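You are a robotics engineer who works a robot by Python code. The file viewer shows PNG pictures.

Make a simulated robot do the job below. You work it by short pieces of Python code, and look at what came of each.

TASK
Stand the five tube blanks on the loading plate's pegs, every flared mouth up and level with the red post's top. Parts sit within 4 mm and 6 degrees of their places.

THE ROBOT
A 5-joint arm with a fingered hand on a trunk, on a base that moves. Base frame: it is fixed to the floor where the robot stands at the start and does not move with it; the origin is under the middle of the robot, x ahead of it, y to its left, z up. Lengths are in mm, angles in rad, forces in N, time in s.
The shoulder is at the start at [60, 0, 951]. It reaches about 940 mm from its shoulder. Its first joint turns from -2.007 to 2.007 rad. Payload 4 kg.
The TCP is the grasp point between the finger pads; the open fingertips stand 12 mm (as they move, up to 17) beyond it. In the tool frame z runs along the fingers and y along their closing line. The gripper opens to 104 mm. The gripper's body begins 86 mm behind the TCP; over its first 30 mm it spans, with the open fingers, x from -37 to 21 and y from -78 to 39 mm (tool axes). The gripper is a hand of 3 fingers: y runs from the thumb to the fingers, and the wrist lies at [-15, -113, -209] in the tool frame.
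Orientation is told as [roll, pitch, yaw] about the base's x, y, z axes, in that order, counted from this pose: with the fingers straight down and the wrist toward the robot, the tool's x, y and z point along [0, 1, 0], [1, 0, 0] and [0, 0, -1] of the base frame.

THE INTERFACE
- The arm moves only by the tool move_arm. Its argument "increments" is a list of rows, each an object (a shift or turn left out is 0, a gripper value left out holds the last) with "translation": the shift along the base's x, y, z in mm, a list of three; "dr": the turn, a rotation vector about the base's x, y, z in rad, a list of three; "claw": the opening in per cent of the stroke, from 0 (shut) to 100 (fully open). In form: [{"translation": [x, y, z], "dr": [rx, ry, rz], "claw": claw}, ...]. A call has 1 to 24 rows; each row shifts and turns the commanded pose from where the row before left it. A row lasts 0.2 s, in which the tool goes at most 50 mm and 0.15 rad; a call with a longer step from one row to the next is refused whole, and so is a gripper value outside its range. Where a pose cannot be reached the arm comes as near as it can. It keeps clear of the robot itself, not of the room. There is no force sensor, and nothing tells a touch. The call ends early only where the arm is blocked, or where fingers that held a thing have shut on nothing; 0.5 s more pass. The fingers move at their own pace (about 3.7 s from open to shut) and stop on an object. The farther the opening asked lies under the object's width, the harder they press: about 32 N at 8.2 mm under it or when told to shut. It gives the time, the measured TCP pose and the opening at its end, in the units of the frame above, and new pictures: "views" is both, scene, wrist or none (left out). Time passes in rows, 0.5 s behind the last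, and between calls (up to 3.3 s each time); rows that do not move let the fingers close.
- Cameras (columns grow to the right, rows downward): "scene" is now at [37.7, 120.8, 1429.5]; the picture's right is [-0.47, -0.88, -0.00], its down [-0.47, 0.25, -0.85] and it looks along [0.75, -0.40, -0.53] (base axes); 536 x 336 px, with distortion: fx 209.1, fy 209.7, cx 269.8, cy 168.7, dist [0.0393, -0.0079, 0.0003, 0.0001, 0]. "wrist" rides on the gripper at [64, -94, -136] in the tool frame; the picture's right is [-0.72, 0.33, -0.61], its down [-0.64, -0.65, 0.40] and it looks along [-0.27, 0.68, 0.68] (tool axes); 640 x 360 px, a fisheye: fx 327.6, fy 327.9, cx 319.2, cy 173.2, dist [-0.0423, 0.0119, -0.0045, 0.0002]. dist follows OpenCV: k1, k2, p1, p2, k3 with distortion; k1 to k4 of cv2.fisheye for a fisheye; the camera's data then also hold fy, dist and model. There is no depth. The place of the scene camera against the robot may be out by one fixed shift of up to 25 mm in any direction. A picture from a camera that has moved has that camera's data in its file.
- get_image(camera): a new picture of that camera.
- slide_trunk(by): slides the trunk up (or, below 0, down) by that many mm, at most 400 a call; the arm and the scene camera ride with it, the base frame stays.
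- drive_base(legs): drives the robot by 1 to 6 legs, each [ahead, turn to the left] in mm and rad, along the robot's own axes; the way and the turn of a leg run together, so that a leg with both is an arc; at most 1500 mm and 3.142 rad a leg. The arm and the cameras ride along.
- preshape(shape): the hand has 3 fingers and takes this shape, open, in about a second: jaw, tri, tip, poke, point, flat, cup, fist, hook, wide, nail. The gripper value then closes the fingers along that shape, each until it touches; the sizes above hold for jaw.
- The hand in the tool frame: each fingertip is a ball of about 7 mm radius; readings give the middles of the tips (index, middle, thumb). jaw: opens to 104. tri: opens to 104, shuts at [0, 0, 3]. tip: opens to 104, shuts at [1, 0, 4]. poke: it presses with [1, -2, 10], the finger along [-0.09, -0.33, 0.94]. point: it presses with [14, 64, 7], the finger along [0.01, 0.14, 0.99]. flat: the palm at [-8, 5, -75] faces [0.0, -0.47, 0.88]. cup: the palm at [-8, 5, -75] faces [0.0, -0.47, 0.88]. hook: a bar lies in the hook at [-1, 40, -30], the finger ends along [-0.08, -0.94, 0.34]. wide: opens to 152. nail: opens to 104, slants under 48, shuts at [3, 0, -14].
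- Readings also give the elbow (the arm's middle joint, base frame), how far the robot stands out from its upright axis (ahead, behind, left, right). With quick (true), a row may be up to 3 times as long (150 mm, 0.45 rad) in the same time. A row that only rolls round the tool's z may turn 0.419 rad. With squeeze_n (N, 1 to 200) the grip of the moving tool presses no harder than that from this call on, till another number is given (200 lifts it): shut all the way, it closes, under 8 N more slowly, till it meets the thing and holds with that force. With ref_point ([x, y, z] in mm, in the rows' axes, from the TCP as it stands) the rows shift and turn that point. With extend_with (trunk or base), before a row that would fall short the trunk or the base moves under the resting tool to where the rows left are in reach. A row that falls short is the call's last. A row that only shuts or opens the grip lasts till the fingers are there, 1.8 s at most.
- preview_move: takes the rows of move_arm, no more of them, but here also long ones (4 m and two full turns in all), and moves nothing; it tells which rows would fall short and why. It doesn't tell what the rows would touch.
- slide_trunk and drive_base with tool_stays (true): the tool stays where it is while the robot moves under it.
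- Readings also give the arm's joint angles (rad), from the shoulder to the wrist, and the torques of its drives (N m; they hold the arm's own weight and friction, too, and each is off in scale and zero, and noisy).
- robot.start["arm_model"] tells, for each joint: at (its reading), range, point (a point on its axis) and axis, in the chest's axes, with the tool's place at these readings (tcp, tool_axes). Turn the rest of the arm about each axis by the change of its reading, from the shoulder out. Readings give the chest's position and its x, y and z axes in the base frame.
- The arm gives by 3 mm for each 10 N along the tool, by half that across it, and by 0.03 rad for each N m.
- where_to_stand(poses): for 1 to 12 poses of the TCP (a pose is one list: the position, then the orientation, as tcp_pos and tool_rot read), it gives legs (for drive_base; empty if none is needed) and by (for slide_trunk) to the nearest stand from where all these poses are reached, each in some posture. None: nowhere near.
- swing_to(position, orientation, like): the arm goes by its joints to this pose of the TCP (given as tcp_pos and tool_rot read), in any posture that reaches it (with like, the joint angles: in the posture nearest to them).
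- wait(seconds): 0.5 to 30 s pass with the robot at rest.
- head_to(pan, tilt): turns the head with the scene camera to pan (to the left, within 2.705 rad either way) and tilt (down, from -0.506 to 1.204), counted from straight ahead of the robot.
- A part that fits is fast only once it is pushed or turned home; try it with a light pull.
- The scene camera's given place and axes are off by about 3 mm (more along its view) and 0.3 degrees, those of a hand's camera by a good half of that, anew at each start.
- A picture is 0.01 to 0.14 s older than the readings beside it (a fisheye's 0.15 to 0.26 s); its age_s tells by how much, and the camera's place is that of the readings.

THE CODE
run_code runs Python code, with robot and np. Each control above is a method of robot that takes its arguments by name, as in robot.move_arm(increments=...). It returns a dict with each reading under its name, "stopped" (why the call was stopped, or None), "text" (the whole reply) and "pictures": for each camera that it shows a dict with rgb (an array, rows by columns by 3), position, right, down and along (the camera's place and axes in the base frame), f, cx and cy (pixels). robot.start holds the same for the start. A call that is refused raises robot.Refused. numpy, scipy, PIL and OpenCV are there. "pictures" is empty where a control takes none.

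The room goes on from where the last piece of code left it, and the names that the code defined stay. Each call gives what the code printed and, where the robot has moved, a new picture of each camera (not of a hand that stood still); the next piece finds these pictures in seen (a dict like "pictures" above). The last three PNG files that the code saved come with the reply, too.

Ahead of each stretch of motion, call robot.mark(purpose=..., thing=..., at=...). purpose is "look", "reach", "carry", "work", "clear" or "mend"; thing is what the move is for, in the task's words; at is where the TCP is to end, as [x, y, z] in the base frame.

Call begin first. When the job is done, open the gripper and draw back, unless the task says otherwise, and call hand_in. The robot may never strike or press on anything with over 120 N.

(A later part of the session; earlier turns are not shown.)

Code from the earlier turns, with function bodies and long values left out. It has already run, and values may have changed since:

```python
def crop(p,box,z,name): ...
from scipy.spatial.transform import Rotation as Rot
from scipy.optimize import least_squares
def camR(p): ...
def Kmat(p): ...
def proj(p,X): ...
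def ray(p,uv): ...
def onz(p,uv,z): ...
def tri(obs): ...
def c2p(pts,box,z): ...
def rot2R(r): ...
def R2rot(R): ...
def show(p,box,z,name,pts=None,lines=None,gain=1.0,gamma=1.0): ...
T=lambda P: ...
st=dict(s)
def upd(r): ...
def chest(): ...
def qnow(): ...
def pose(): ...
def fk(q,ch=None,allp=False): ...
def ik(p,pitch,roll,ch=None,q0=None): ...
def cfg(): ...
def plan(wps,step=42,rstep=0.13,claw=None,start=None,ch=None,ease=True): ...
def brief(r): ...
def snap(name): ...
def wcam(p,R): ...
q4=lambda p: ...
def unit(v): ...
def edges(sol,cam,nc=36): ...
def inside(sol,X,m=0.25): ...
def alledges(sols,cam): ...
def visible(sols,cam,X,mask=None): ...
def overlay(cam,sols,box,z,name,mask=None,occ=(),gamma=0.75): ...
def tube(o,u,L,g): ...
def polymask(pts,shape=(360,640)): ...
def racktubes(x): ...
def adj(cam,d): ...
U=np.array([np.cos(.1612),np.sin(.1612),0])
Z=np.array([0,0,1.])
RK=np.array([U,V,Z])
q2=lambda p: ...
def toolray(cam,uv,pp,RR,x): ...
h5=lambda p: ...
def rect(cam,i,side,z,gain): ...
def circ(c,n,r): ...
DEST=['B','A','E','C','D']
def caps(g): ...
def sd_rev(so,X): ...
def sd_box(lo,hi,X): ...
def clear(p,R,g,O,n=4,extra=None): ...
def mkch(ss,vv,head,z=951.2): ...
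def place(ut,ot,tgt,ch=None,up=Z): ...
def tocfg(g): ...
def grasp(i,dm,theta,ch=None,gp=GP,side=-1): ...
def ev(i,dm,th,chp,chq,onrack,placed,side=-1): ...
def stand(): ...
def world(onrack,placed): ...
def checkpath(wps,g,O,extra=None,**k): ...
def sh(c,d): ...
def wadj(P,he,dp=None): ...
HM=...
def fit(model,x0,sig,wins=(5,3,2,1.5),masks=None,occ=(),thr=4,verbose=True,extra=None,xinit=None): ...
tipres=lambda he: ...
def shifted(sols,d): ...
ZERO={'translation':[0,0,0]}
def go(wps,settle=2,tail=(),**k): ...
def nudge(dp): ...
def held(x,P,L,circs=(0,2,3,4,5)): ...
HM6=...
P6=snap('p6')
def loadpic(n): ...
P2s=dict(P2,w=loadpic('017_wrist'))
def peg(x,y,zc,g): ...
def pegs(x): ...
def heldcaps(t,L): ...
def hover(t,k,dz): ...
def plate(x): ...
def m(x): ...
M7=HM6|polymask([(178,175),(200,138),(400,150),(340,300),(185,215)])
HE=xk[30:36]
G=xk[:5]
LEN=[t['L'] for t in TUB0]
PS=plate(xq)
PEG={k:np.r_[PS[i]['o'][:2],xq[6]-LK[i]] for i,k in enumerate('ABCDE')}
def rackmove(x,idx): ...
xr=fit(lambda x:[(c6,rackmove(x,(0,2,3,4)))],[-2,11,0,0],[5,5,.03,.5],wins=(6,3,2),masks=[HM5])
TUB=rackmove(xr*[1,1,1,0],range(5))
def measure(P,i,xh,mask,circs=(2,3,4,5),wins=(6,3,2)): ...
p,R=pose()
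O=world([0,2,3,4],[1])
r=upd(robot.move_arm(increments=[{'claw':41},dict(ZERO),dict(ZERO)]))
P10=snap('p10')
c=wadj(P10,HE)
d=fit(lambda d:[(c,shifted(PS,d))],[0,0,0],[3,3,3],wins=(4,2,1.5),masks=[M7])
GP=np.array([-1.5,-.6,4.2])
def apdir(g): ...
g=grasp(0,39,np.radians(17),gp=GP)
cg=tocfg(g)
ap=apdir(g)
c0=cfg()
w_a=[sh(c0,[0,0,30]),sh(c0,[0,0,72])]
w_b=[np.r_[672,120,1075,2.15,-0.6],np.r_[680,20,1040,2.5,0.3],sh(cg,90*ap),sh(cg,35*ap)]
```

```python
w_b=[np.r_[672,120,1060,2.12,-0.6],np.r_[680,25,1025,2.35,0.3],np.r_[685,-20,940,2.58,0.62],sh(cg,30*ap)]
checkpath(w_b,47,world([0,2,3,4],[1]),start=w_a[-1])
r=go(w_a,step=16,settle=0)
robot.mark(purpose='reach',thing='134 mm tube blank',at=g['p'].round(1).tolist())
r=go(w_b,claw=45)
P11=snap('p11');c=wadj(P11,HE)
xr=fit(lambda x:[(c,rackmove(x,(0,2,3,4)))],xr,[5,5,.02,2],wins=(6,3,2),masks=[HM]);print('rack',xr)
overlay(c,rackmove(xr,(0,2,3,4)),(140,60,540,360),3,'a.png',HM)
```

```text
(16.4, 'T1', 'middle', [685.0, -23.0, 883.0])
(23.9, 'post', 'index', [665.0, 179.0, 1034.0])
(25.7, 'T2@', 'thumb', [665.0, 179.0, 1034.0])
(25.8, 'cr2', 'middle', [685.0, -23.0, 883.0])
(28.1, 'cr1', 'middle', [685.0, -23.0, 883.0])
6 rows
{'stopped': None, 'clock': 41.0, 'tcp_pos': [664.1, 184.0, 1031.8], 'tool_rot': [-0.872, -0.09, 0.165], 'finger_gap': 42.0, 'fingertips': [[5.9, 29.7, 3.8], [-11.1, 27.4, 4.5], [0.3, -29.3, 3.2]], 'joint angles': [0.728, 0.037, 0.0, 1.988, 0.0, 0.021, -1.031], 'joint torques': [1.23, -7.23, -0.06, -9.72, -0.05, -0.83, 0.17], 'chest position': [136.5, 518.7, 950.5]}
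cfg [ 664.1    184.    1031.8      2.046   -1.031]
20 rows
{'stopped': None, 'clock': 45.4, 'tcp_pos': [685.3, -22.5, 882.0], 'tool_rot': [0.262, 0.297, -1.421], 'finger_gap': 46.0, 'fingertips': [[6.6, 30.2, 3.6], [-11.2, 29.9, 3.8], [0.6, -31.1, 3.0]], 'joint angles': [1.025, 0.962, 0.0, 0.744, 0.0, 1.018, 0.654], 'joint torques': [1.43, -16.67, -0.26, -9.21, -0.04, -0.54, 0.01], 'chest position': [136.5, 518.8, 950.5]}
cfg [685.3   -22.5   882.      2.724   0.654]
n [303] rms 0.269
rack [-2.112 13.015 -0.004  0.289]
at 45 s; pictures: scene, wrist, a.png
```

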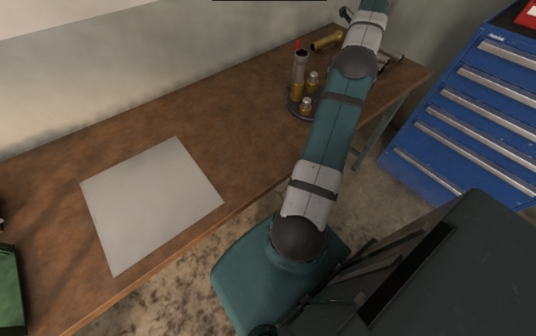

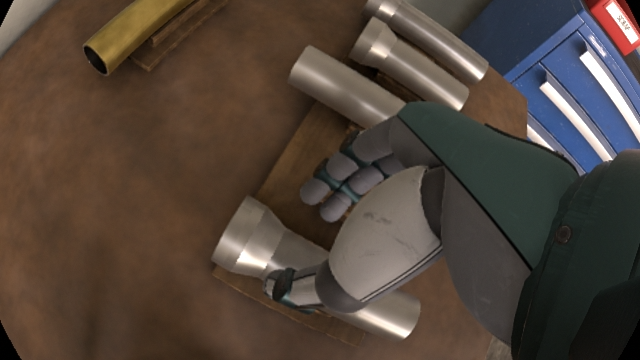

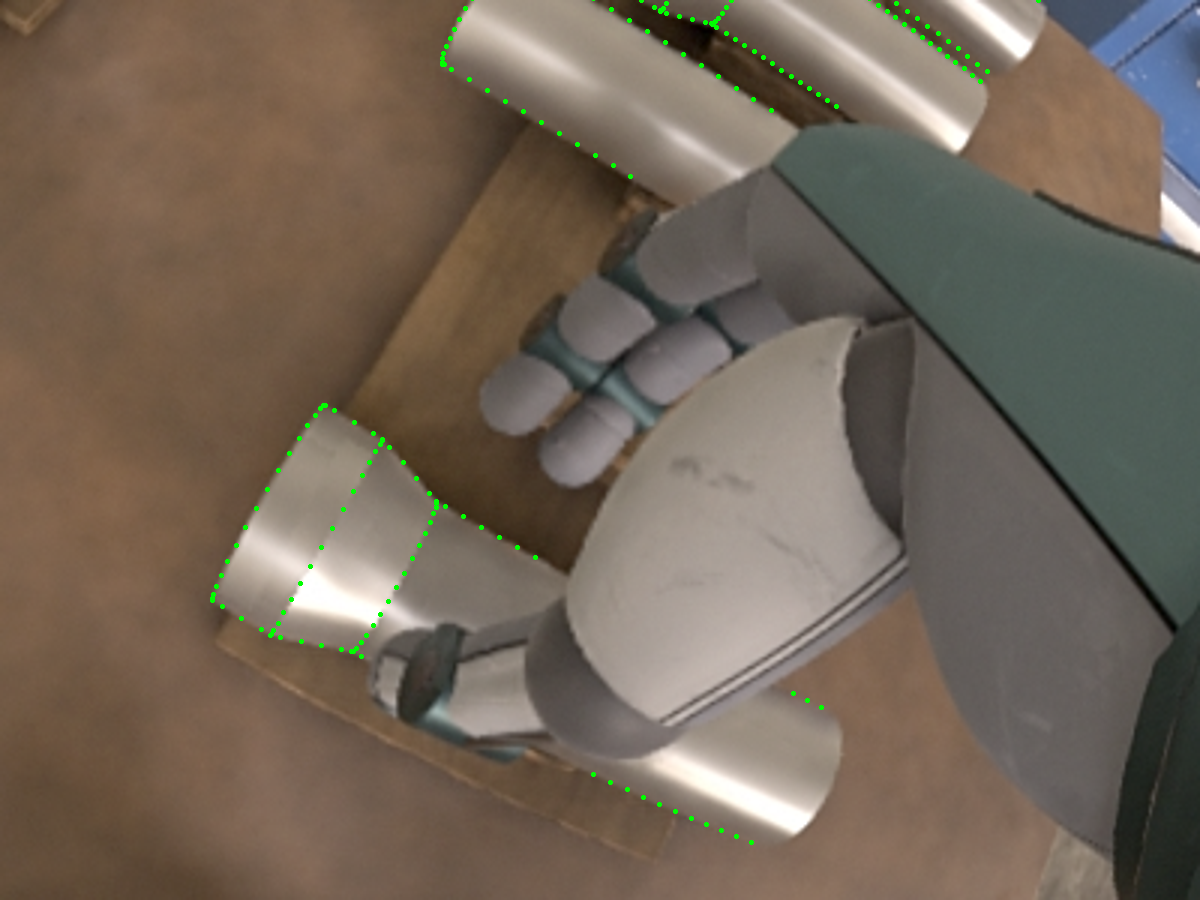

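```python
def locate(i,P,wins=(4,2,1.5)):
    c=wadj(P,HE);t0=TUB[i]
    def mk(x):
        u=Rot.from_rotvec([0,0,x[3]]).apply(t0['u']);mid=t0['o']+t0['u']*LEN[i]/2+x[:3];t=tube(mid-u*LEN[i]/2,u,LEN[i],G);t['circ']=t['circ'][2:];t['L']=LEN[i];return t
    x=fit(lambda x:[(c,[mk(x)])],np.zeros(4),[3,3,3,.02],wins=wins,masks=[HM]);print('tube shift',x,fit.sd);return mk(x)
def inhand(i,dm):
    p,R=pose();t=TUB[i];gp=R.T@(t['o']+t['u']*(t['L']-dm)-p);ut=R.T@t['u'];n=unit(np.cross(ut,[0,1,0]));n*=np.sign(n[2])
    tp=np.array(st['fingertips']);print('grip pt',gp,'ut',ut,'tips beyond axis',(tp-gp)@n,'lateral',(tp-gp)[:,1]);return gp
TUB=rackmove(xr,range(5));OFF=np.array([xr[0],xr[1]-2.5,0]);TUB[0]=locate(0,P11)
g=grasp(0,39,np.radians(17),gp=GP);cg=tocfg(g);print(cg)
r=go([cg],step=12,settle=3)
P12=snap('p12');TUB[0]=locate(0,P12);inhand(0,39)
```

```text
n [103] rms 0.205
tube shift [ 0.048 -0.105 -0.515 -0.   ] [0.051 0.076 0.203 0.001]
[684.551 -13.482 853.906   2.723   0.656]
7 rows
{'stopped': None, 'clock': 46.8, 'tcp_pos': [683.3, -13.6, 854.8], 'tool_rot': [0.265, 0.296, -1.418], 'finger_gap': 46.0, 'fingertips': [[6.6, 30.2, 3.6], [-11.2, 29.9, 3.8], [0.6, -31.1, 3.0]], 'joint angles': [1.018, 0.935, 0.0, 0.867, 0.0, 0.918, 0.66], 'joint torques': [1.37, -15.78, -0.17, -9.09, -0.07, -0.52, 0.06], 'chest position': [136.6, 518.6, 950.5]}
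cfg [683.3  -13.6  854.8    2.72   0.66]
n [96] rms 0.215
tube shift [-0.784 -0.783  0.179 -0.001] [0.05  0.075 0.163 0.001]
grip pt [-1.288  0.322  4.738] ut [ 0.965 -0.001  0.262] tips beyond axis [-3.166  1.693 -2.172] lateral [ 29.878  29.578 -31.422]
at 47 s; pictures: scene, wrist
```

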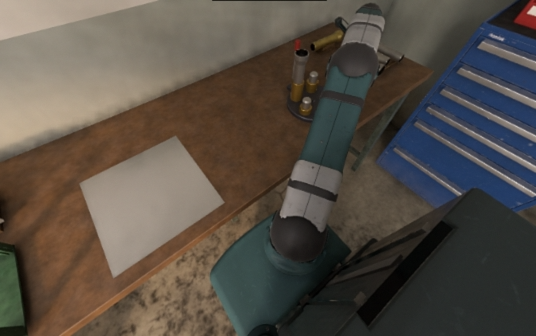

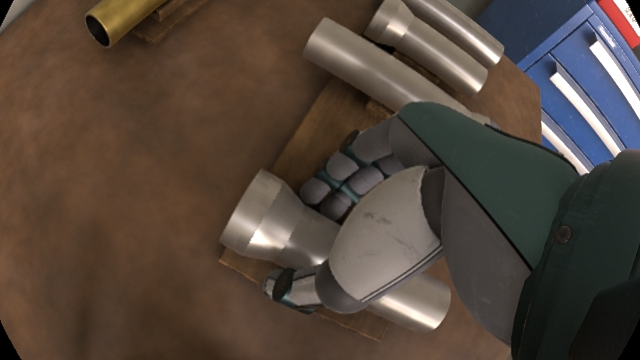

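```python
r=upd(robot.move_arm(increments=[{'claw':31},dict(ZERO),dict(ZERO),dict(ZERO)]));brief(r)
P13=snap('p13');SG=1;c=wadj(P13,HE)
def heldfit(P,i,xh,mask=HM,wins=(6,3,2),circs=(2,3,4,5)):
    c=wadj(P,HE);xh=fit(lambda x:[(c,[held(x,P,LEN[i],circs)])],xh,[10,10,.3,.3,10],wins=wins,masks=[mask]);t=held(xh,P,LEN[i],circs)
    n=unit(np.cross(t['ut'],[0,1,0]));n*=np.sign(n[2]);tp=np.array(P['tips']);tt=tube(t['ot'],t['ut'],LEN[i],G)
    print('xh',xh,'sd',fit.sd,'\ntips beyond axis',(tp-t['ot'])@n,'tip gap',sd_rev(tt,tp)-7,'axis',t['u']);return xh,t,c
xh,t,c=heldfit(P13,0,[0,5,0,.27,96])
overlay(c,[t],(200,140,480,350),4,'a.png',HM)
```

```text
{'stopped': None, 'clock': 48.7, 'tcp_pos': [683.9, -13.9, 855.4], 'tool_rot': [0.265, 0.296, -1.418], 'finger_gap': 32.6, 'fingertips': [[6.2, 22.8, 4.2], [-10.7, 23.4, 3.4], [-0.3, -23.7, 3.3]], 'joint angles': [1.018, 0.934, 0.0, 0.869, 0.0, 0.918, 0.66], 'joint torques': [1.86, -15.55, -0.22, -8.52, -0.06, -0.48, 0.11], 'chest position': [136.5, 518.8, 950.5]}
n [91] rms 0.214
xh [ 1.043  5.26   0.008  0.267 97.146] sd [0.207 0.344 0.003 0.004 0.16 ] 
tips beyond axis [-2.623  0.961 -1.817] tip gap [-3.262 -2.672 -0.329] axis [0.99  0.144 0.002]
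at 49 s; pictures: scene, wrist, a.png
```

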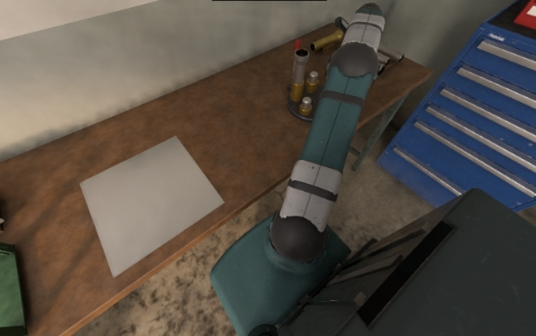

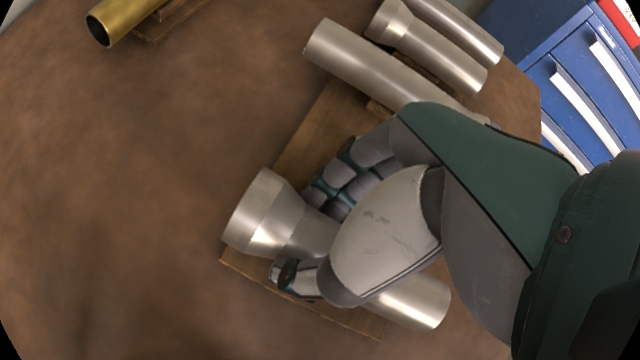

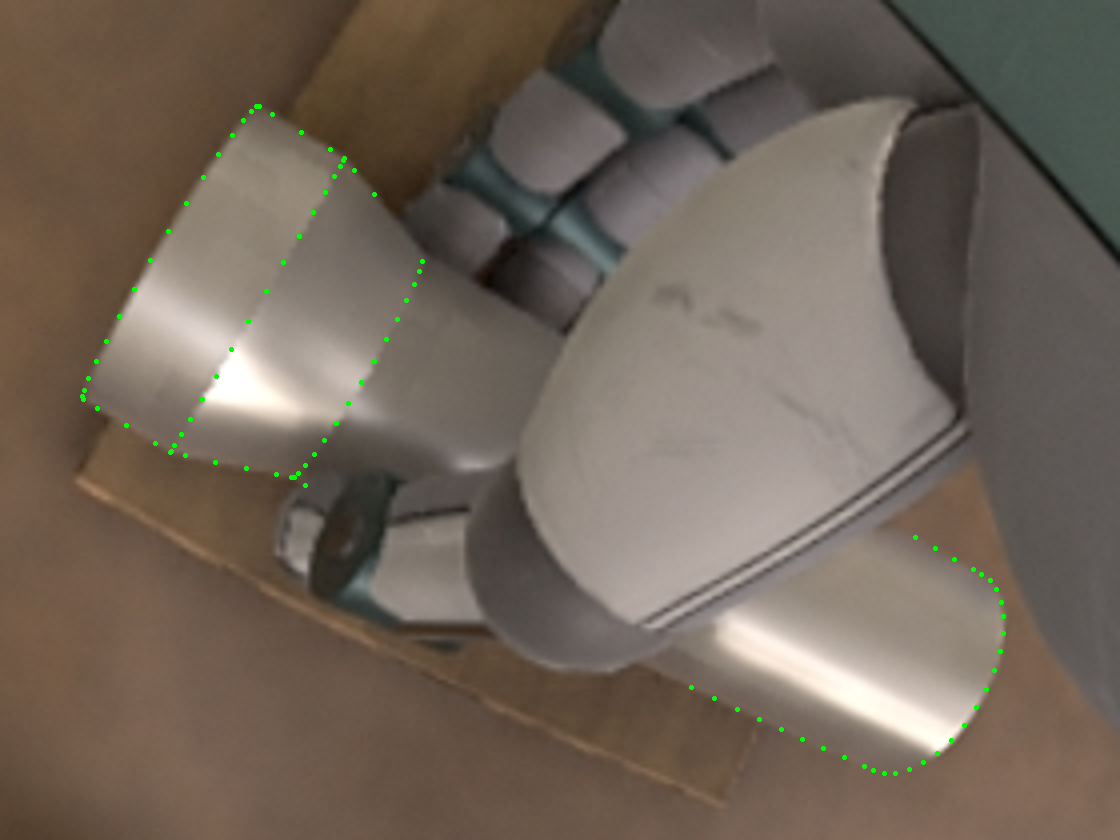

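```python
h=place(t['ut'],t['ot'],PEG['B'])
robot.mark(purpose='carry',thing='134 mm tube blank to its peg',at=h['p'].round(1).tolist())
r=go([nudge([0,0,12])],step=4)
P14=snap('p14');xh,t,c=heldfit(P14,0,xh,wins=(12,6,3,2));print(t['o'])
overlay(c,[t],(200,140,480,350),4,'a.png',HM)
```

```text
7 rows
{'stopped': None, 'clock': 50.6, 'tcp_pos': [683.6, -13.5, 865.1], 'tool_rot': [0.265, 0.296, -1.418], 'finger_gap': 32.7, 'fingertips': [[4.7, 24.3, 2.9], [-11.2, 23.9, 3.9], [0.7, -23.4, 2.9]], 'joint angles': [1.018, 0.927, 0.0, 0.855, 0.0, 0.939, 0.66], 'joint torques': [1.43, -16.76, -0.44, -10.06, -0.08, -0.48, 0.07], 'chest position': [136.7, 518.5, 950.5]}
cfg [683.6   -13.5   865.1     2.721   0.66 ]
n [58] rms 0.466
xh [ 4.56   5.784 -0.018  0.205 98.973] sd [0.363 0.616 0.004 0.009 0.21 ] 
tips beyond axis [-3.771  0.406 -2.966] tip gap [-4.969 -5.987  2.978] axis [0.987 0.15  0.065]
[587.875 -30.843 852.014]
at 51 s; pictures: scene, wrist, a.png
```

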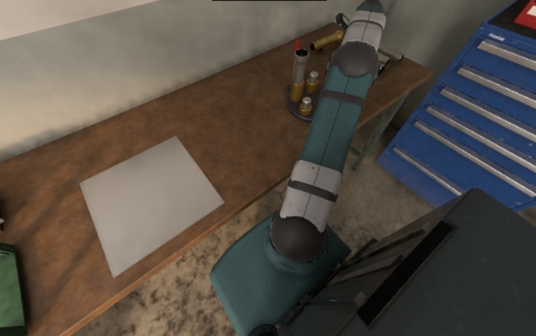

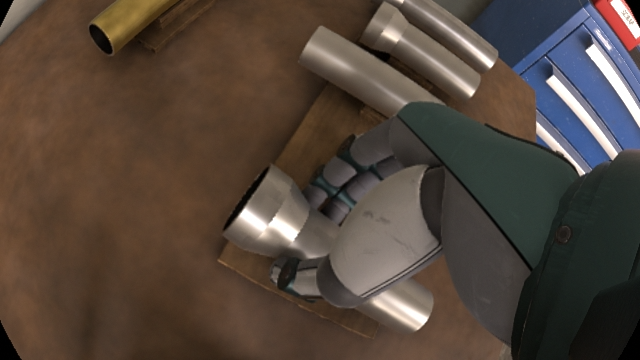

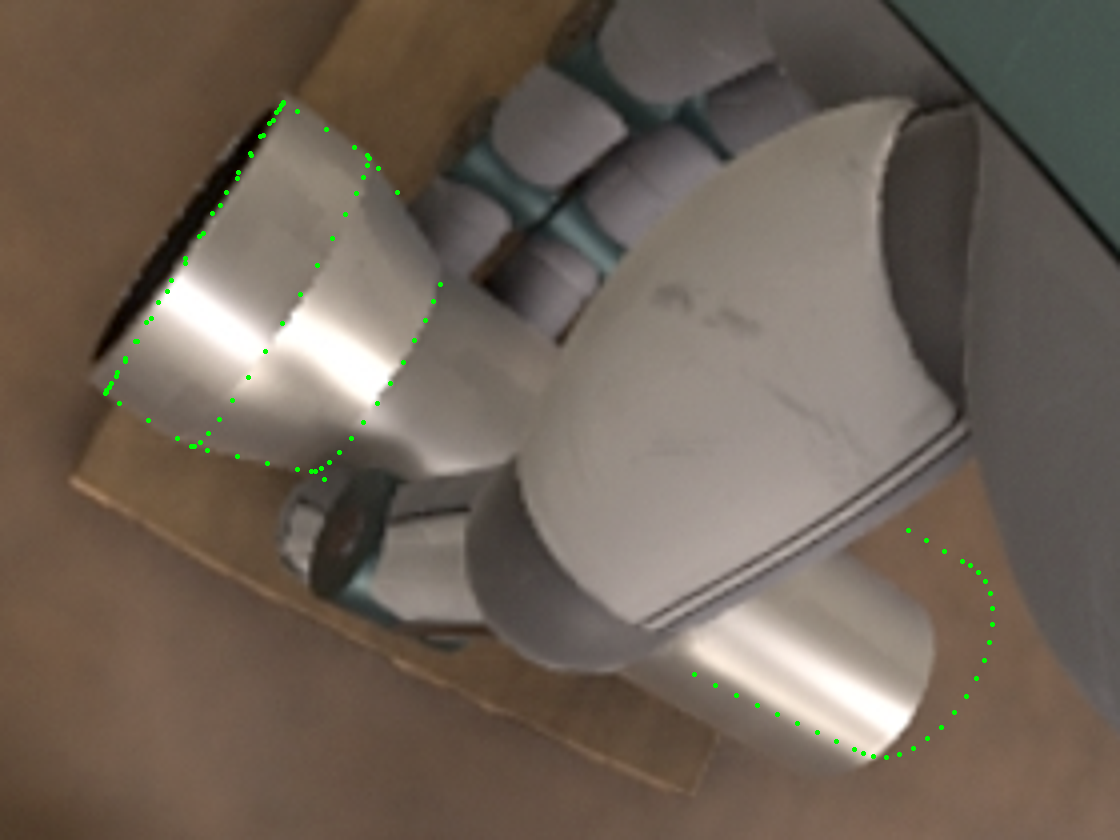

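```python
xh,t,c=heldfit(P14,0,[1,5.3,-0.02,0.06,97],wins=(8,5,3,2));print(t['o'],RK@t['o'])
overlay(c,[t],(200,140,480,350),4,'a.png',HM)
```

```text
n [104] rms 0.315
xh [ 2.726  6.446 -0.008  0.086 96.756] sd [0.141 0.202 0.002 0.002 0.09 ] 
tips beyond axis [-3.936 -1.577 -3.593] tip gap [-3.17  -3.986  1.235] axis [0.979 0.106 0.173]
[590.636 -24.237 841.645] [ 579.089 -118.721  841.645]
at 51 s; pictures: a.png
```

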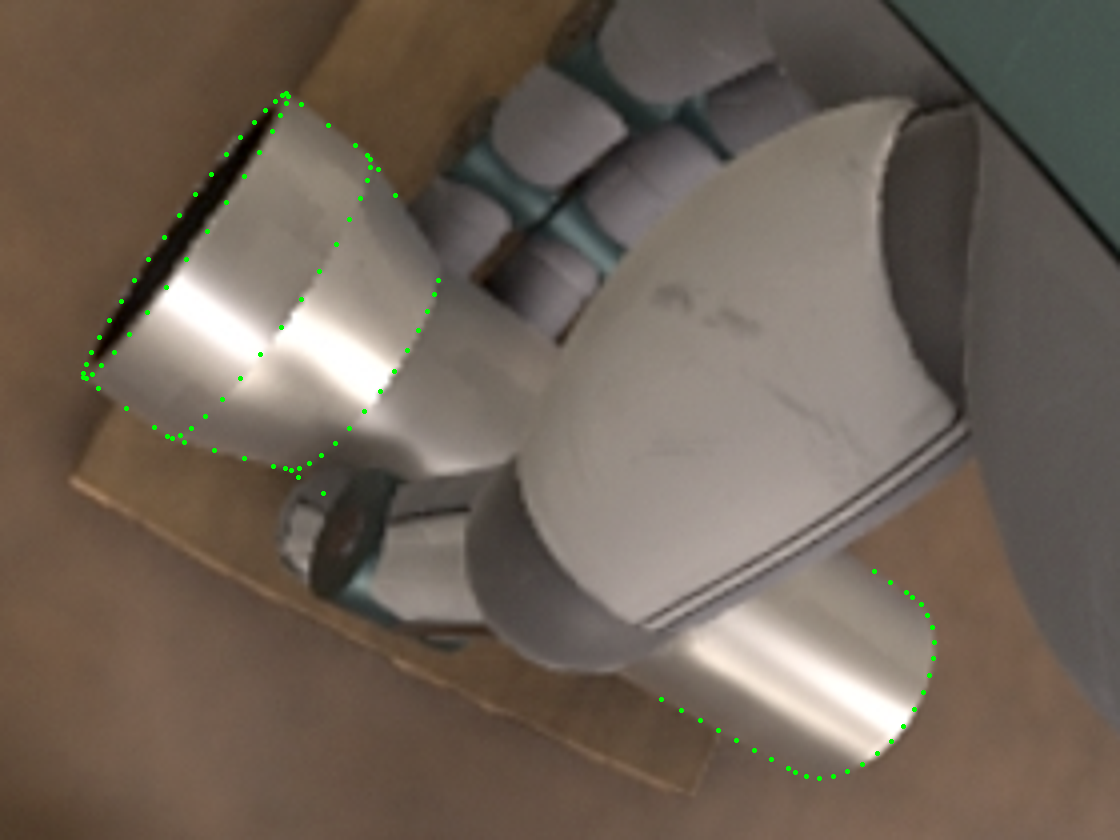

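```python
r=upd(robot.move_arm(increments=[{'claw':27},dict(ZERO),dict(ZERO),dict(ZERO)]));brief(r)
P15=snap('p15');xh,t,c=heldfit(P15,0,xh,wins=(8,5,3,2));print(RK@t['o'])
overlay(c,[t],(200,140,480,350),4,'a.png',HM)
```

```text
{'stopped': None, 'clock': 52.1, 'tcp_pos': [683.5, -13.4, 865.0], 'tool_rot': [0.265, 0.296, -1.418], 'finger_gap': 30.2, 'fingertips': [[5.9, 23.5, 4.6], [-10.1, 22.4, 3.9], [0.7, -23.4, 2.9]], 'joint angles': [1.018, 0.927, 0.0, 0.855, 0.0, 0.939, 0.66], 'joint torques': [1.57, -16.96, -0.16, -9.87, -0.02, -0.48, 0.08], 'chest position': [136.6, 518.6, 950.5]}
n [101] rms 0.308
xh [ 2.492  6.886  0.004  0.098 96.902] sd [0.145 0.211 0.002 0.002 0.092] 
tips beyond axis [-2.85  -1.989 -4.035] tip gap [-3.954 -5.085  1.074] axis [0.982 0.098 0.158]
[ 578.79  -117.507  842.572]
at 52 s; pictures: scene, wrist, a.png
```

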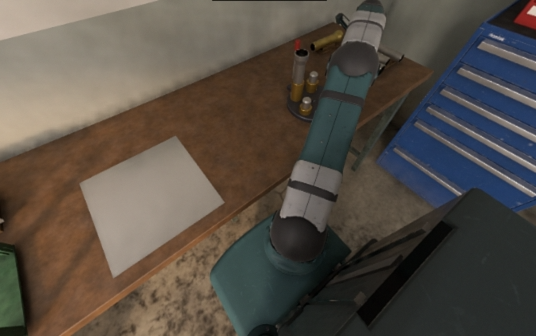

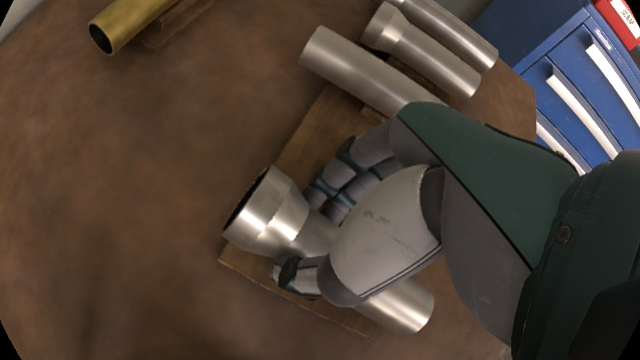

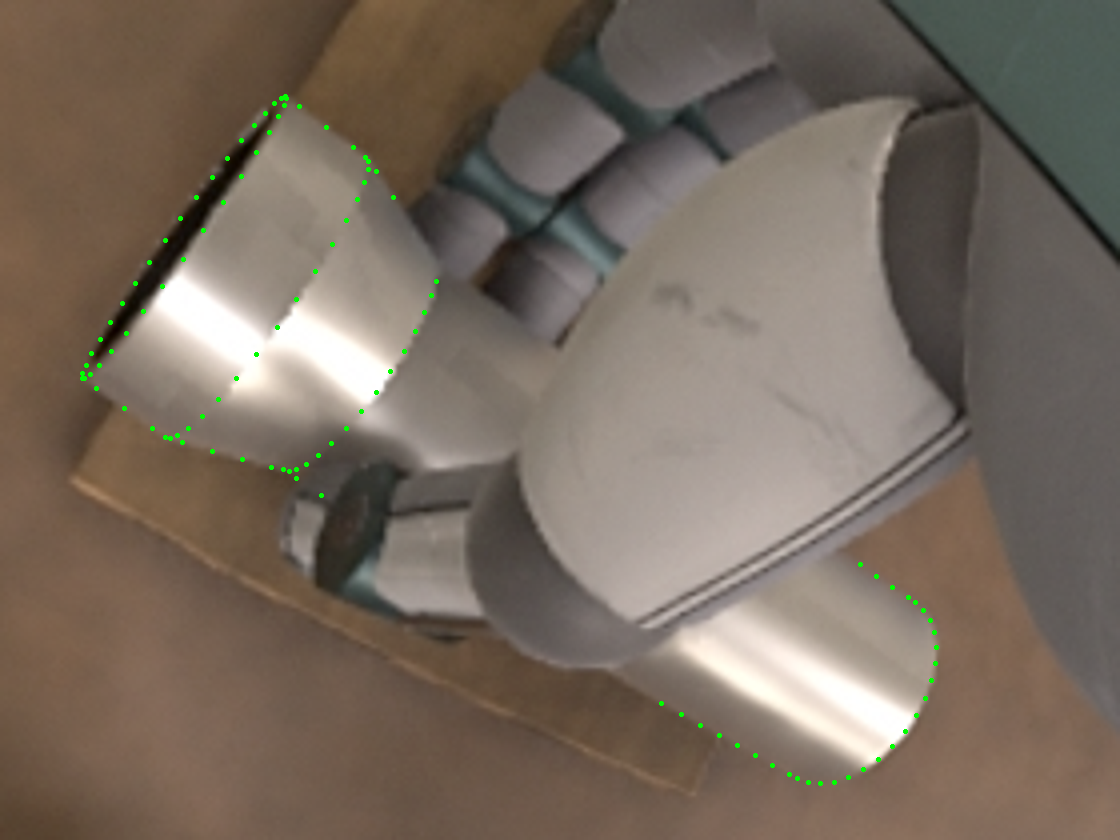

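```python
xh,t,c=heldfit(P15,0,xh,wins=(3,2,1.2),circs=(1,2,3,4,5));print(RK@t['o'])
r=go([nudge([0,0,9])],step=4)
P16=snap('p16');xh,t,c=heldfit(P16,0,xh,wins=(12,6,3,2,1.2),circs=(1,2,3,4,5));print(RK@t['o'])
overlay(c,[t],(200,140,480,350),4,'a.png',HM)
```

```text
n [135] rms 0.284
xh [ 2.404  6.739  0.003  0.097 96.837] sd [0.127 0.184 0.001 0.002 0.068] 
tips beyond axis [-2.696 -1.856 -3.889] tip gap [-3.88  -5.021  0.964] axis [0.982 0.099 0.16 ]
[ 578.834 -117.539  842.599]
6 rows
{'stopped': None, 'clock': 53.7, 'tcp_pos': [684.2, -13.7, 874.4], 'tool_rot': [0.265, 0.296, -1.418], 'finger_gap': 30.7, 'fingertips': [[5.9, 23.5, 4.6], [-10.1, 22.4, 3.9], [0.7, -23.4, 2.9]], 'joint angles': [1.018, 0.925, 0.0, 0.829, 0.0, 0.965, 0.66], 'joint torques': [1.32, -17.37, -0.14, -10.17, -0.03, -0.57, 0.08], 'chest position': [136.7, 518.5, 950.5]}
cfg [684.2   -13.7   874.4     2.719   0.66 ]
n [57] rms 0.335
xh [  5.569   9.936   0.03    0.093 100.339] sd [0.327 0.527 0.005 0.005 0.182] 
tips beyond axis [-5.861 -5.073 -7.071] tip gap [-7.161 -7.256  4.676] axis [0.985 0.072 0.155]
[ 576.969 -117.175  848.052]
at 54 s; pictures: scene, wrist, a.png
```

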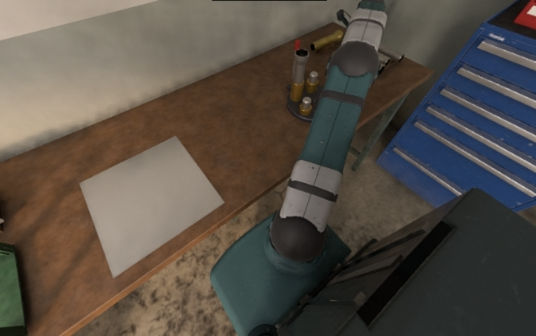

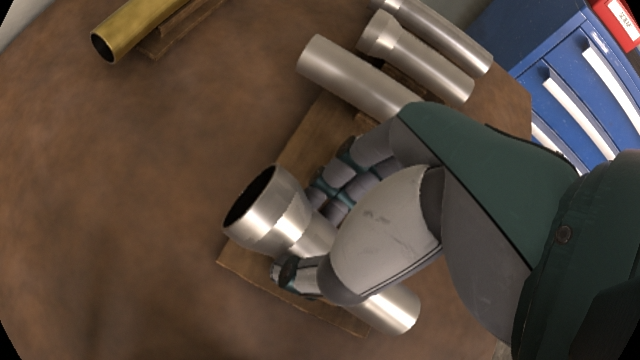

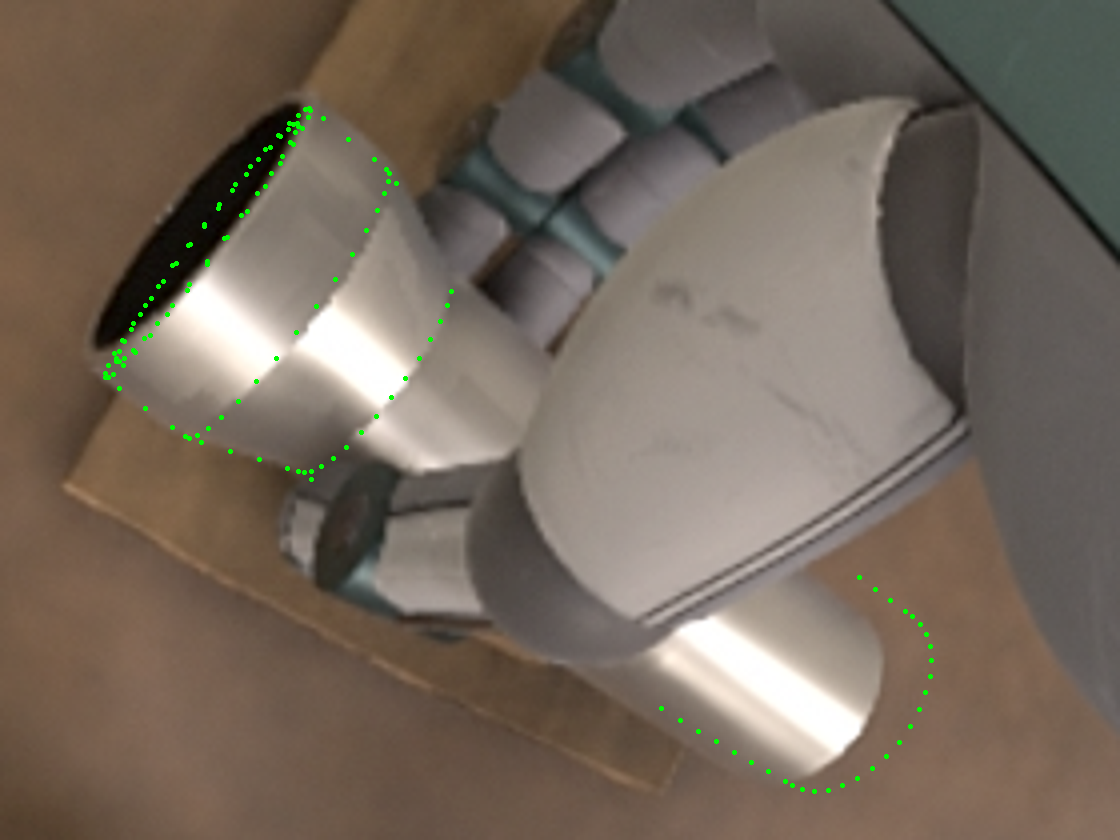

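```python
xh,t,c=heldfit(P16,0,[2.4,6.7,-0.02,-0.06,97],wins=(8,5,3,2,1.2),circs=(1,2,3,4,5));print(RK@t['o'],RK@t['u'])
overlay(c,[t],(200,140,480,350),4,'a.png',HM)
print('rack base corner',tri([(wadj(P16,HE),c2p((63,487),(200,140),4)),(wadj(P13,HE),c2p((76,480),(200,140),4)),(wadj(P2s,HE),(250.3,127.5))]))
X=tri([(wadj(P16,HE),c2p((662,793),(200,140),4)),(wadj(P13,HE),c2p((722,804),(200,140),4)),(wadj(P2s,HE),(214.3,215))]);print(X,RK@X[0])
for z in(832,835,838): print(z,(onz(wadj(P6,HE),c2p([(380,628),(635,748),(570,900),(302,768)],(140,100),4),z)@RK.T).round(1).tolist())
for s_ in(588,622): print(s_,(RK@t['o'])[2]+(s_-(RK@t['o'])[0])*t['u'][2]/(t['u']@U)-18.1/(t['u']@U))
```

```text
n [122] rms 0.258
xh [ 2.627  6.453 -0.007 -0.037 96.134] sd [0.13  0.183 0.001 0.002 0.078] 
tips beyond axis [-1.634 -2.924 -3.525] tip gap [-4.157 -5.211  1.127] axis [0.956 0.066 0.286]
[ 583.1   -115.551  840.146] [ 0.954 -0.088  0.286]
rack base corner (array([715.022,  18.279, 820.406]), [[6.4, -3.5], [2.6, -6.9], [-5.9, -4.6]])
(array([596.92 ,   0.278, 823.86 ]), [[5.5, -4.2], [1.8, -5.9], [-7.2, -4.6]]) [589.226 -95.533 823.86 ]
832 [[673.7, -210.1, 832.0], [622.6, -210.9, 832.0], [622.7, -178.0, 832.0], [673.3, -178.1, 832.0]]
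835 [[673.3, -208.5, 835.0], [622.9, -209.3, 835.0], [623.0, -176.9, 835.0], [672.9, -177.0, 835.0]]
838 [[672.9, -207.0, 838.0], [623.2, -207.8, 838.0], [623.3, -175.8, 838.0], [672.5, -175.9, 838.0]]
588 822.6445704297068
622 832.8506756608347
at 54 s; pictures: a.png
```

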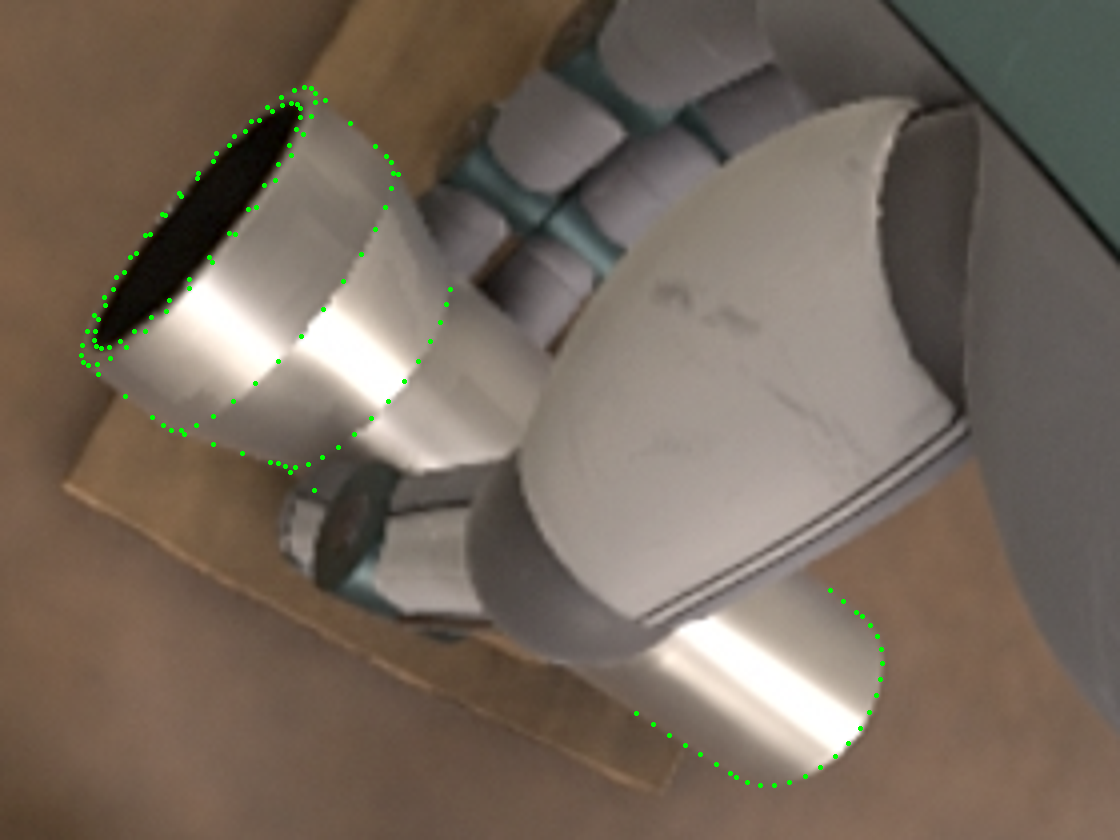

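```python
def raisepath(t,steps):
    u=t['u'];hd=unit([u[0],u[1],0]);e0=np.arcsin(u[2]);Q=t['o']+G[0]*(np.sin(e0)*hd-np.cos(e0)*Z);out=[];q=qnow()
    for e,dQ in steps:
        e=np.radians(e);o=Q+np.array(dQ)@RK-G[0]*(np.sin(e)*hd-np.cos(e)*Z);up=np.cos(e)*hd+np.sin(e)*Z
        def f(q):
            p,R=fk(q);return np.r_[p+R@t['ot']-o,(R@t['ut']-up)*300]
        q=least_squares(f,q).x;out.append(np.r_[fk(q)[0],q[1:4].sum(),q[4]])
    return out
wr=raisepath(t,[(30,(0,0,1.5)),(45,(0,0,3)),(60,(1,0,5)),(76,(18,0,35))]);print(cfg());print(np.array(wr))
ch_=tocfg(hover(t,'B',33+16));print(ch_)
wps=wr+[sh(ch_,[5,-65,8]),ch_]
O=world([2,3,4],[1]);checkpath(wps,31,O);print();checkpath(wps,31,{k:O[k] for k in('C','plate','B','T2@','post','E')},heldcaps(t,LEN[0]))
h=hover(t,'B',0);print(h['q'],clear(h['p'],h['R'],46,O,5))
```

```text
[684.2   -13.7   874.4     2.719   0.66 ]
[[670.069 -12.933 893.869   2.395   0.759]
 [650.022 -13.007 910.974   2.112   0.919]
 [627.693 -13.666 923.026   1.9     1.113]
 [617.495 -12.42  956.919   1.732   1.345]]
[ 660.131  141.272 1018.656    1.604    1.554]
(14.7, 'T2@', 'thumb', [660.0, 141.0, 1019.0])
(19.2, 'cr1', 'middle', [683.0, -14.0, 877.0])
(31.9, 'cr2', 'middle', [683.0, -14.0, 877.0])
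(32.0, 'rackbase', 'middle', [683.0, -14.0, 877.0])
(41.0, 'table', 'middle', [683.0, -14.0, 877.0])

(6.0, 'B', 'held', [660.0, 141.0, 1019.0])
(14.7, 'T2@', 'thumb', [660.0, 141.0, 1019.0])
(44.0, 'C', 'held', [664.0, 110.0, 1025.0])
(47.7, 'post', 'thumb', [660.0, 141.0, 1019.0])
(65.4, 'plate', 'held', [683.0, -14.0, 877.0])
[ 0.888  0.373  2.251 -1.021  1.554] [(9.0, 'T2@', 'thumb'), (22.6, 'C', 'middle'), (31.2, 'A', 'thumb'), (43.1, 'post', 'thumb'), (44.9, 'D', 'wrist')]
at 54 s; pictures: none, as the robot has not moved
```

```python
robot.mark(purpose='carry',thing='134 mm tube blank to its peg',at=h['p'].round(1).tolist())
r=go(wr[:3],step=15,rstep=0.11)
P17=snap('p17');xh,t,c=heldfit(P17,0,xh,wins=(8,5,3,2,1.2),circs=(1,2,3,4,5));print(RK@t['o'],RK@t['u'])
overlay(c,[t],(200,140,480,350),4,'a.png',HM)
```

```text
12 rows
{'stopped': None, 'clock': 56.2, 'tcp_pos': [627.3, -15.4, 923.8], 'tool_rot': [1.024, -0.141, -1.759], 'finger_gap': 31.1, 'fingertips': [[5.9, 23.5, 4.6], [-11.3, 23.4, 3.0], [0.7, -23.4, 2.9]], 'joint angles': [1.089, 0.501, 0.0, 1.871, 0.0, -0.468, 1.108], 'joint torques': [1.53, -12.33, -0.18, -9.04, -0.05, -1.14, 0.06], 'chest position': [136.6, 518.6, 950.5]}
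cfg [627.3   -15.4   923.8     1.904   1.108]
n [118] rms 0.292
xh [ 1.892  7.616  0.008 -0.127 96.599] sd [0.157 0.209 0.001 0.002 0.093] 
tips beyond axis [-2.25  -6.    -4.591] tip gap [-3.455 -2.727  0.582] axis [0.424 0.042 0.905]
[ 580.911 -117.854  832.746] [ 0.425 -0.026  0.905]
at 56 s; pictures: scene, wrist, a.png
```

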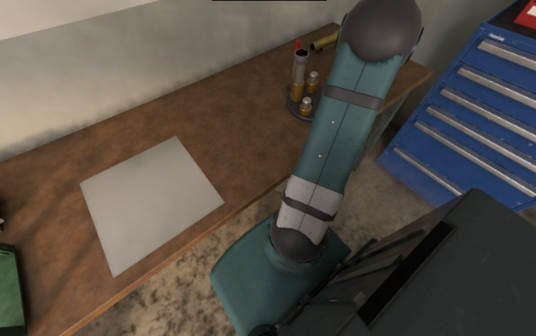

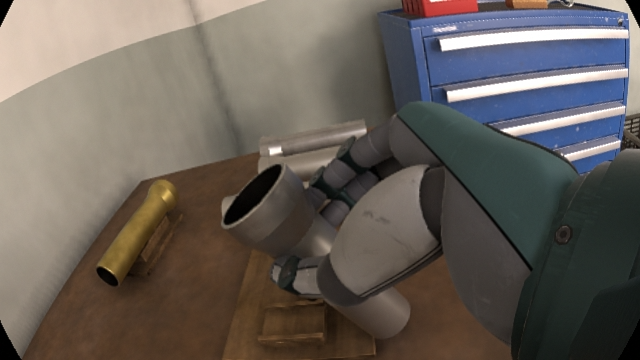

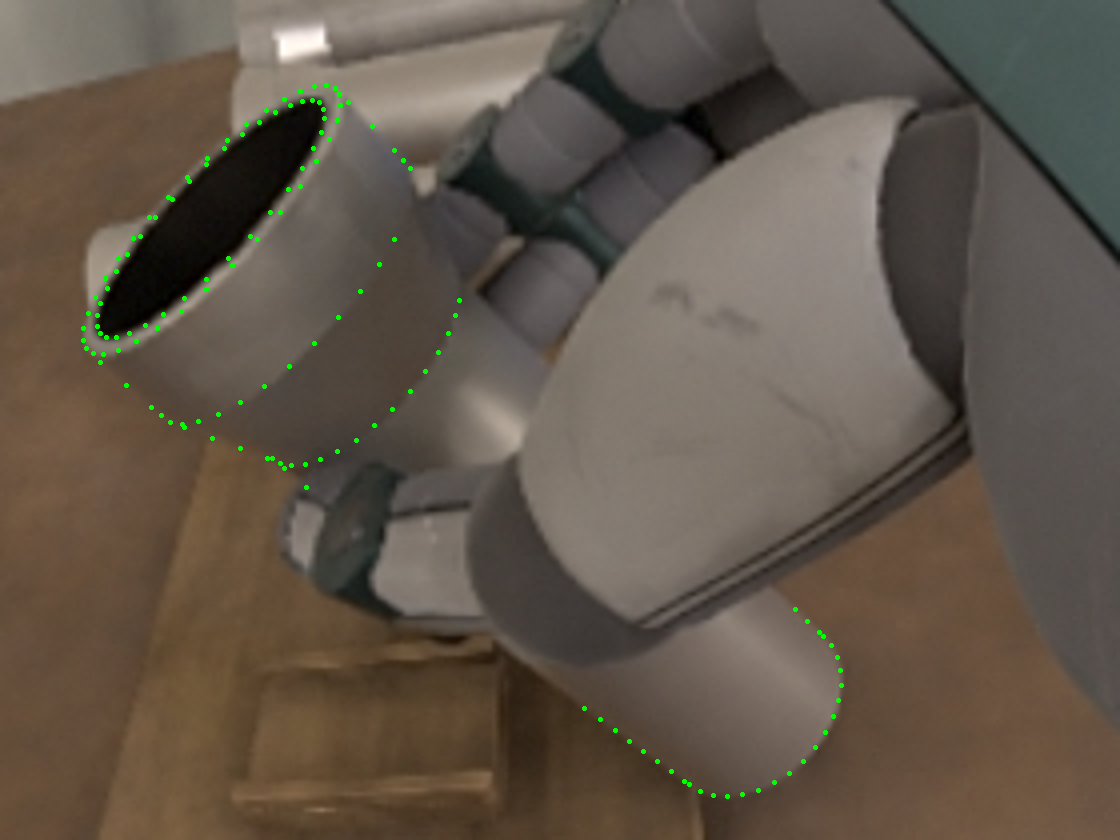

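```python
g_=place(t['ut'],t['ot'],np.array([600,-116,832.])@RK);print(tocfg(g_),g_['q'])
checkpath([tocfg(g_)],31,world([2,3,4],[1]))
r=go([tocfg(g_)],step=15,rstep=0.12)
P18=snap('p18');xh,t,c=heldfit(P18,0,xh,wins=(8,5,3,2,1.2),circs=(1,2,3,4,5));print(RK@t['o'],RK@t['u'])
overlay(c,[t],(200,140,480,350),4,'a.png',HM)
```

```text
[604.297 -13.964 929.543   1.667   1.489] [ 1.114  0.571  1.988 -0.893  1.489]
(45.2, 'C', 'thumb', [612.0, -14.0, 928.0])
(55.7, 'E', 'wrist', [604.0, -14.0, 930.0])
(72.2, 'cr1', 'middle', [625.0, -15.0, 924.0])
(73.6, 'plate', 'wrist', [604.0, -14.0, 930.0])
(80.3, 'cr2', 'middle', [625.0, -15.0, 924.0])
7 rows
{'stopped': None, 'clock': 57.8, 'tcp_pos': [603.9, -12.8, 928.1], 'tool_rot': [1.451, -0.007, -1.899], 'finger_gap': 31.1, 'fingertips': [[5.9, 23.5, 4.6], [-11.3, 23.4, 3.0], [0.7, -23.4, 2.9]], 'joint angles': [1.112, 0.576, 0.0, 1.991, 0.0, -0.904, 1.492], 'joint torques': [1.34, -13.69, 0.05, -8.63, -0.07, -1.57, 0.07], 'chest position': [136.7, 518.5, 950.5]}
cfg [603.9   -12.8   928.1     1.663   1.492]
n [118] rms 0.257
xh [ 0.793  7.705 -0.    -0.06  95.466] sd [0.133 0.191 0.001 0.002 0.083] 
tips beyond axis [-2.745 -5.375 -4.754] tip gap [-2.258 -1.896 -0.477] axis [ 0.059 -0.012  0.998]
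[ 595.043 -111.788  831.892] [ 0.056 -0.022  0.998]
at 58 s; pictures: scene, wrist, a.png
```

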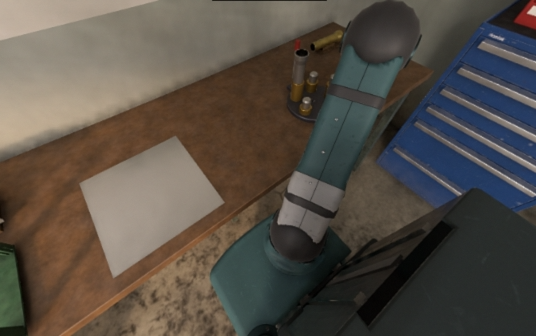

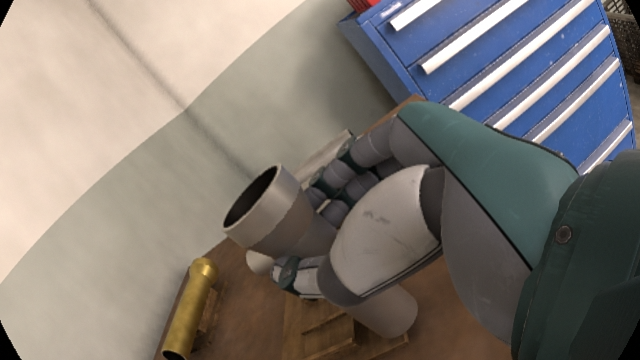

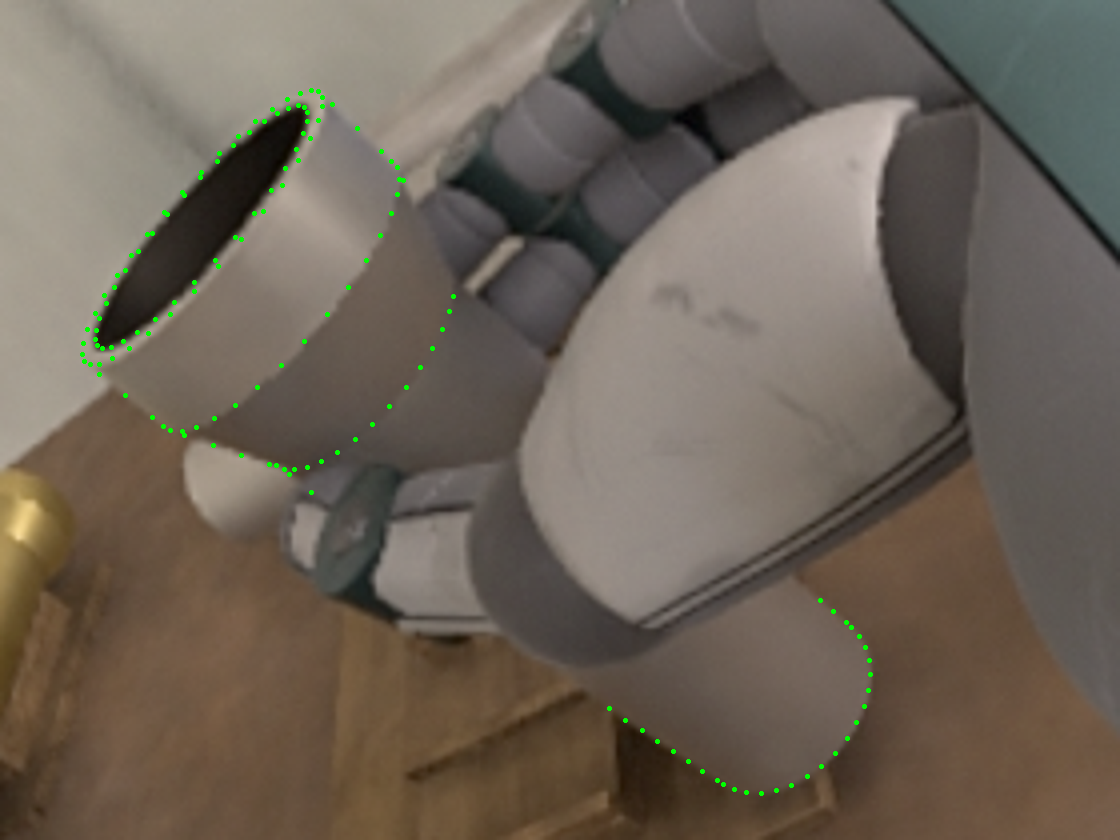

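```python
ch_=tocfg(hover(t,'B',33+12));c0=cfg()
wps=[np.r_[622,-2,985,1.64,1.51],sh(ch_,[0,-60,14]),sh(ch_,[0,-8,10]),ch_]
O=world([2,3,4],[1]);checkpath(wps,31,O);print();checkpath(wps,31,{k:O[k] for k in('C','plate','B','T2@','post','cr1')},heldcaps(t,LEN[0]))
```

```text
(14.1, 'T2@', 'thumb', [659.0, 140.0, 1014.0])
(46.5, 'C', 'thumb', [606.0, -13.0, 936.0])
(48.7, 'post', 'thumb', [659.0, 140.0, 1014.0])
(58.0, 'E', 'wrist', [606.0, -13.0, 936.0])
(74.2, 'A', 'thumb', [659.0, 140.0, 1014.0])

(2.0, 'B', 'held', [659.0, 140.0, 1014.0])
(7.9, 'cr1', 'held', [606.0, -13.0, 936.0])
(14.1, 'T2@', 'thumb', [659.0, 140.0, 1014.0])
(40.7, 'C', 'held', [659.0, 105.0, 1027.0])
(48.7, 'post', 'thumb', [659.0, 140.0, 1014.0])
at 58 s; pictures: none, as the robot has not moved
```

```python
r=go(wps,step=30)
def measure(P,i,xh,mask=HM,circs=(1,2,3,4,5),wins=(6,3,2,1.2),placed=()):
    k=DEST[i];xh,t,c=heldfit(P,i,xh,mask,wins,circs)
    d=fit(lambda d:[(c,shifted(PS,d))],[0,0,0],[2,2,1],wins=(4,2.5,1.5),masks=[mask],occ=[t]+[tube(PEG[DEST[j]],Z,LEN[j],G) for j in placed])
    print('peg shift',d,fit.sd,'tube end - seat',t['o']-PEG[k]-d,'axis',t['u'])
    return xh,t,d,c
P19=snap('p19');xh,t,d,c=measure(P19,0,xh,placed=[1])
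overlay(c,[t]+shifted(PS+[tube(PEG['A'],Z,LEN[1],G)],d),(140,140,500,360),4,'a.png',HM)
```

```text
11 rows
{'stopped': None, 'clock': 60.3, 'tcp_pos': [657.8, 140.1, 1015.1], 'tool_rot': [1.506, 0.003, -1.679], 'finger_gap': 31.1, 'fingertips': [[5.9, 23.5, 4.6], [-11.3, 23.4, 3.0], [0.7, -23.4, 2.9]], 'joint angles': [0.892, 0.244, 0.0, 2.236, 0.0, -0.86, 1.534], 'joint torques': [1.31, -9.96, -0.07, -8.79, -0.09, -1.59, 0.15], 'chest position': [136.7, 518.6, 950.5]}
cfg [ 657.8    140.1   1015.1      1.62     1.534]
n [119] rms 0.299
xh [ 0.744  8.002 -0.004 -0.057 94.547] sd [0.149 0.214 0.001 0.002 0.085] 
tips beyond axis [-3.06  -5.637 -5.053] tip gap [-2.147 -1.829 -0.469] axis [0.008 0.    1.   ]
n [65] rms 0.199
peg shift [2.324 1.439 1.413] [0.394 0.347 0.635] tube end - seat [-3.676 -0.935 45.357] axis [0.008 0.    1.   ]
at 60 s; pictures: scene, wrist, a.png
```

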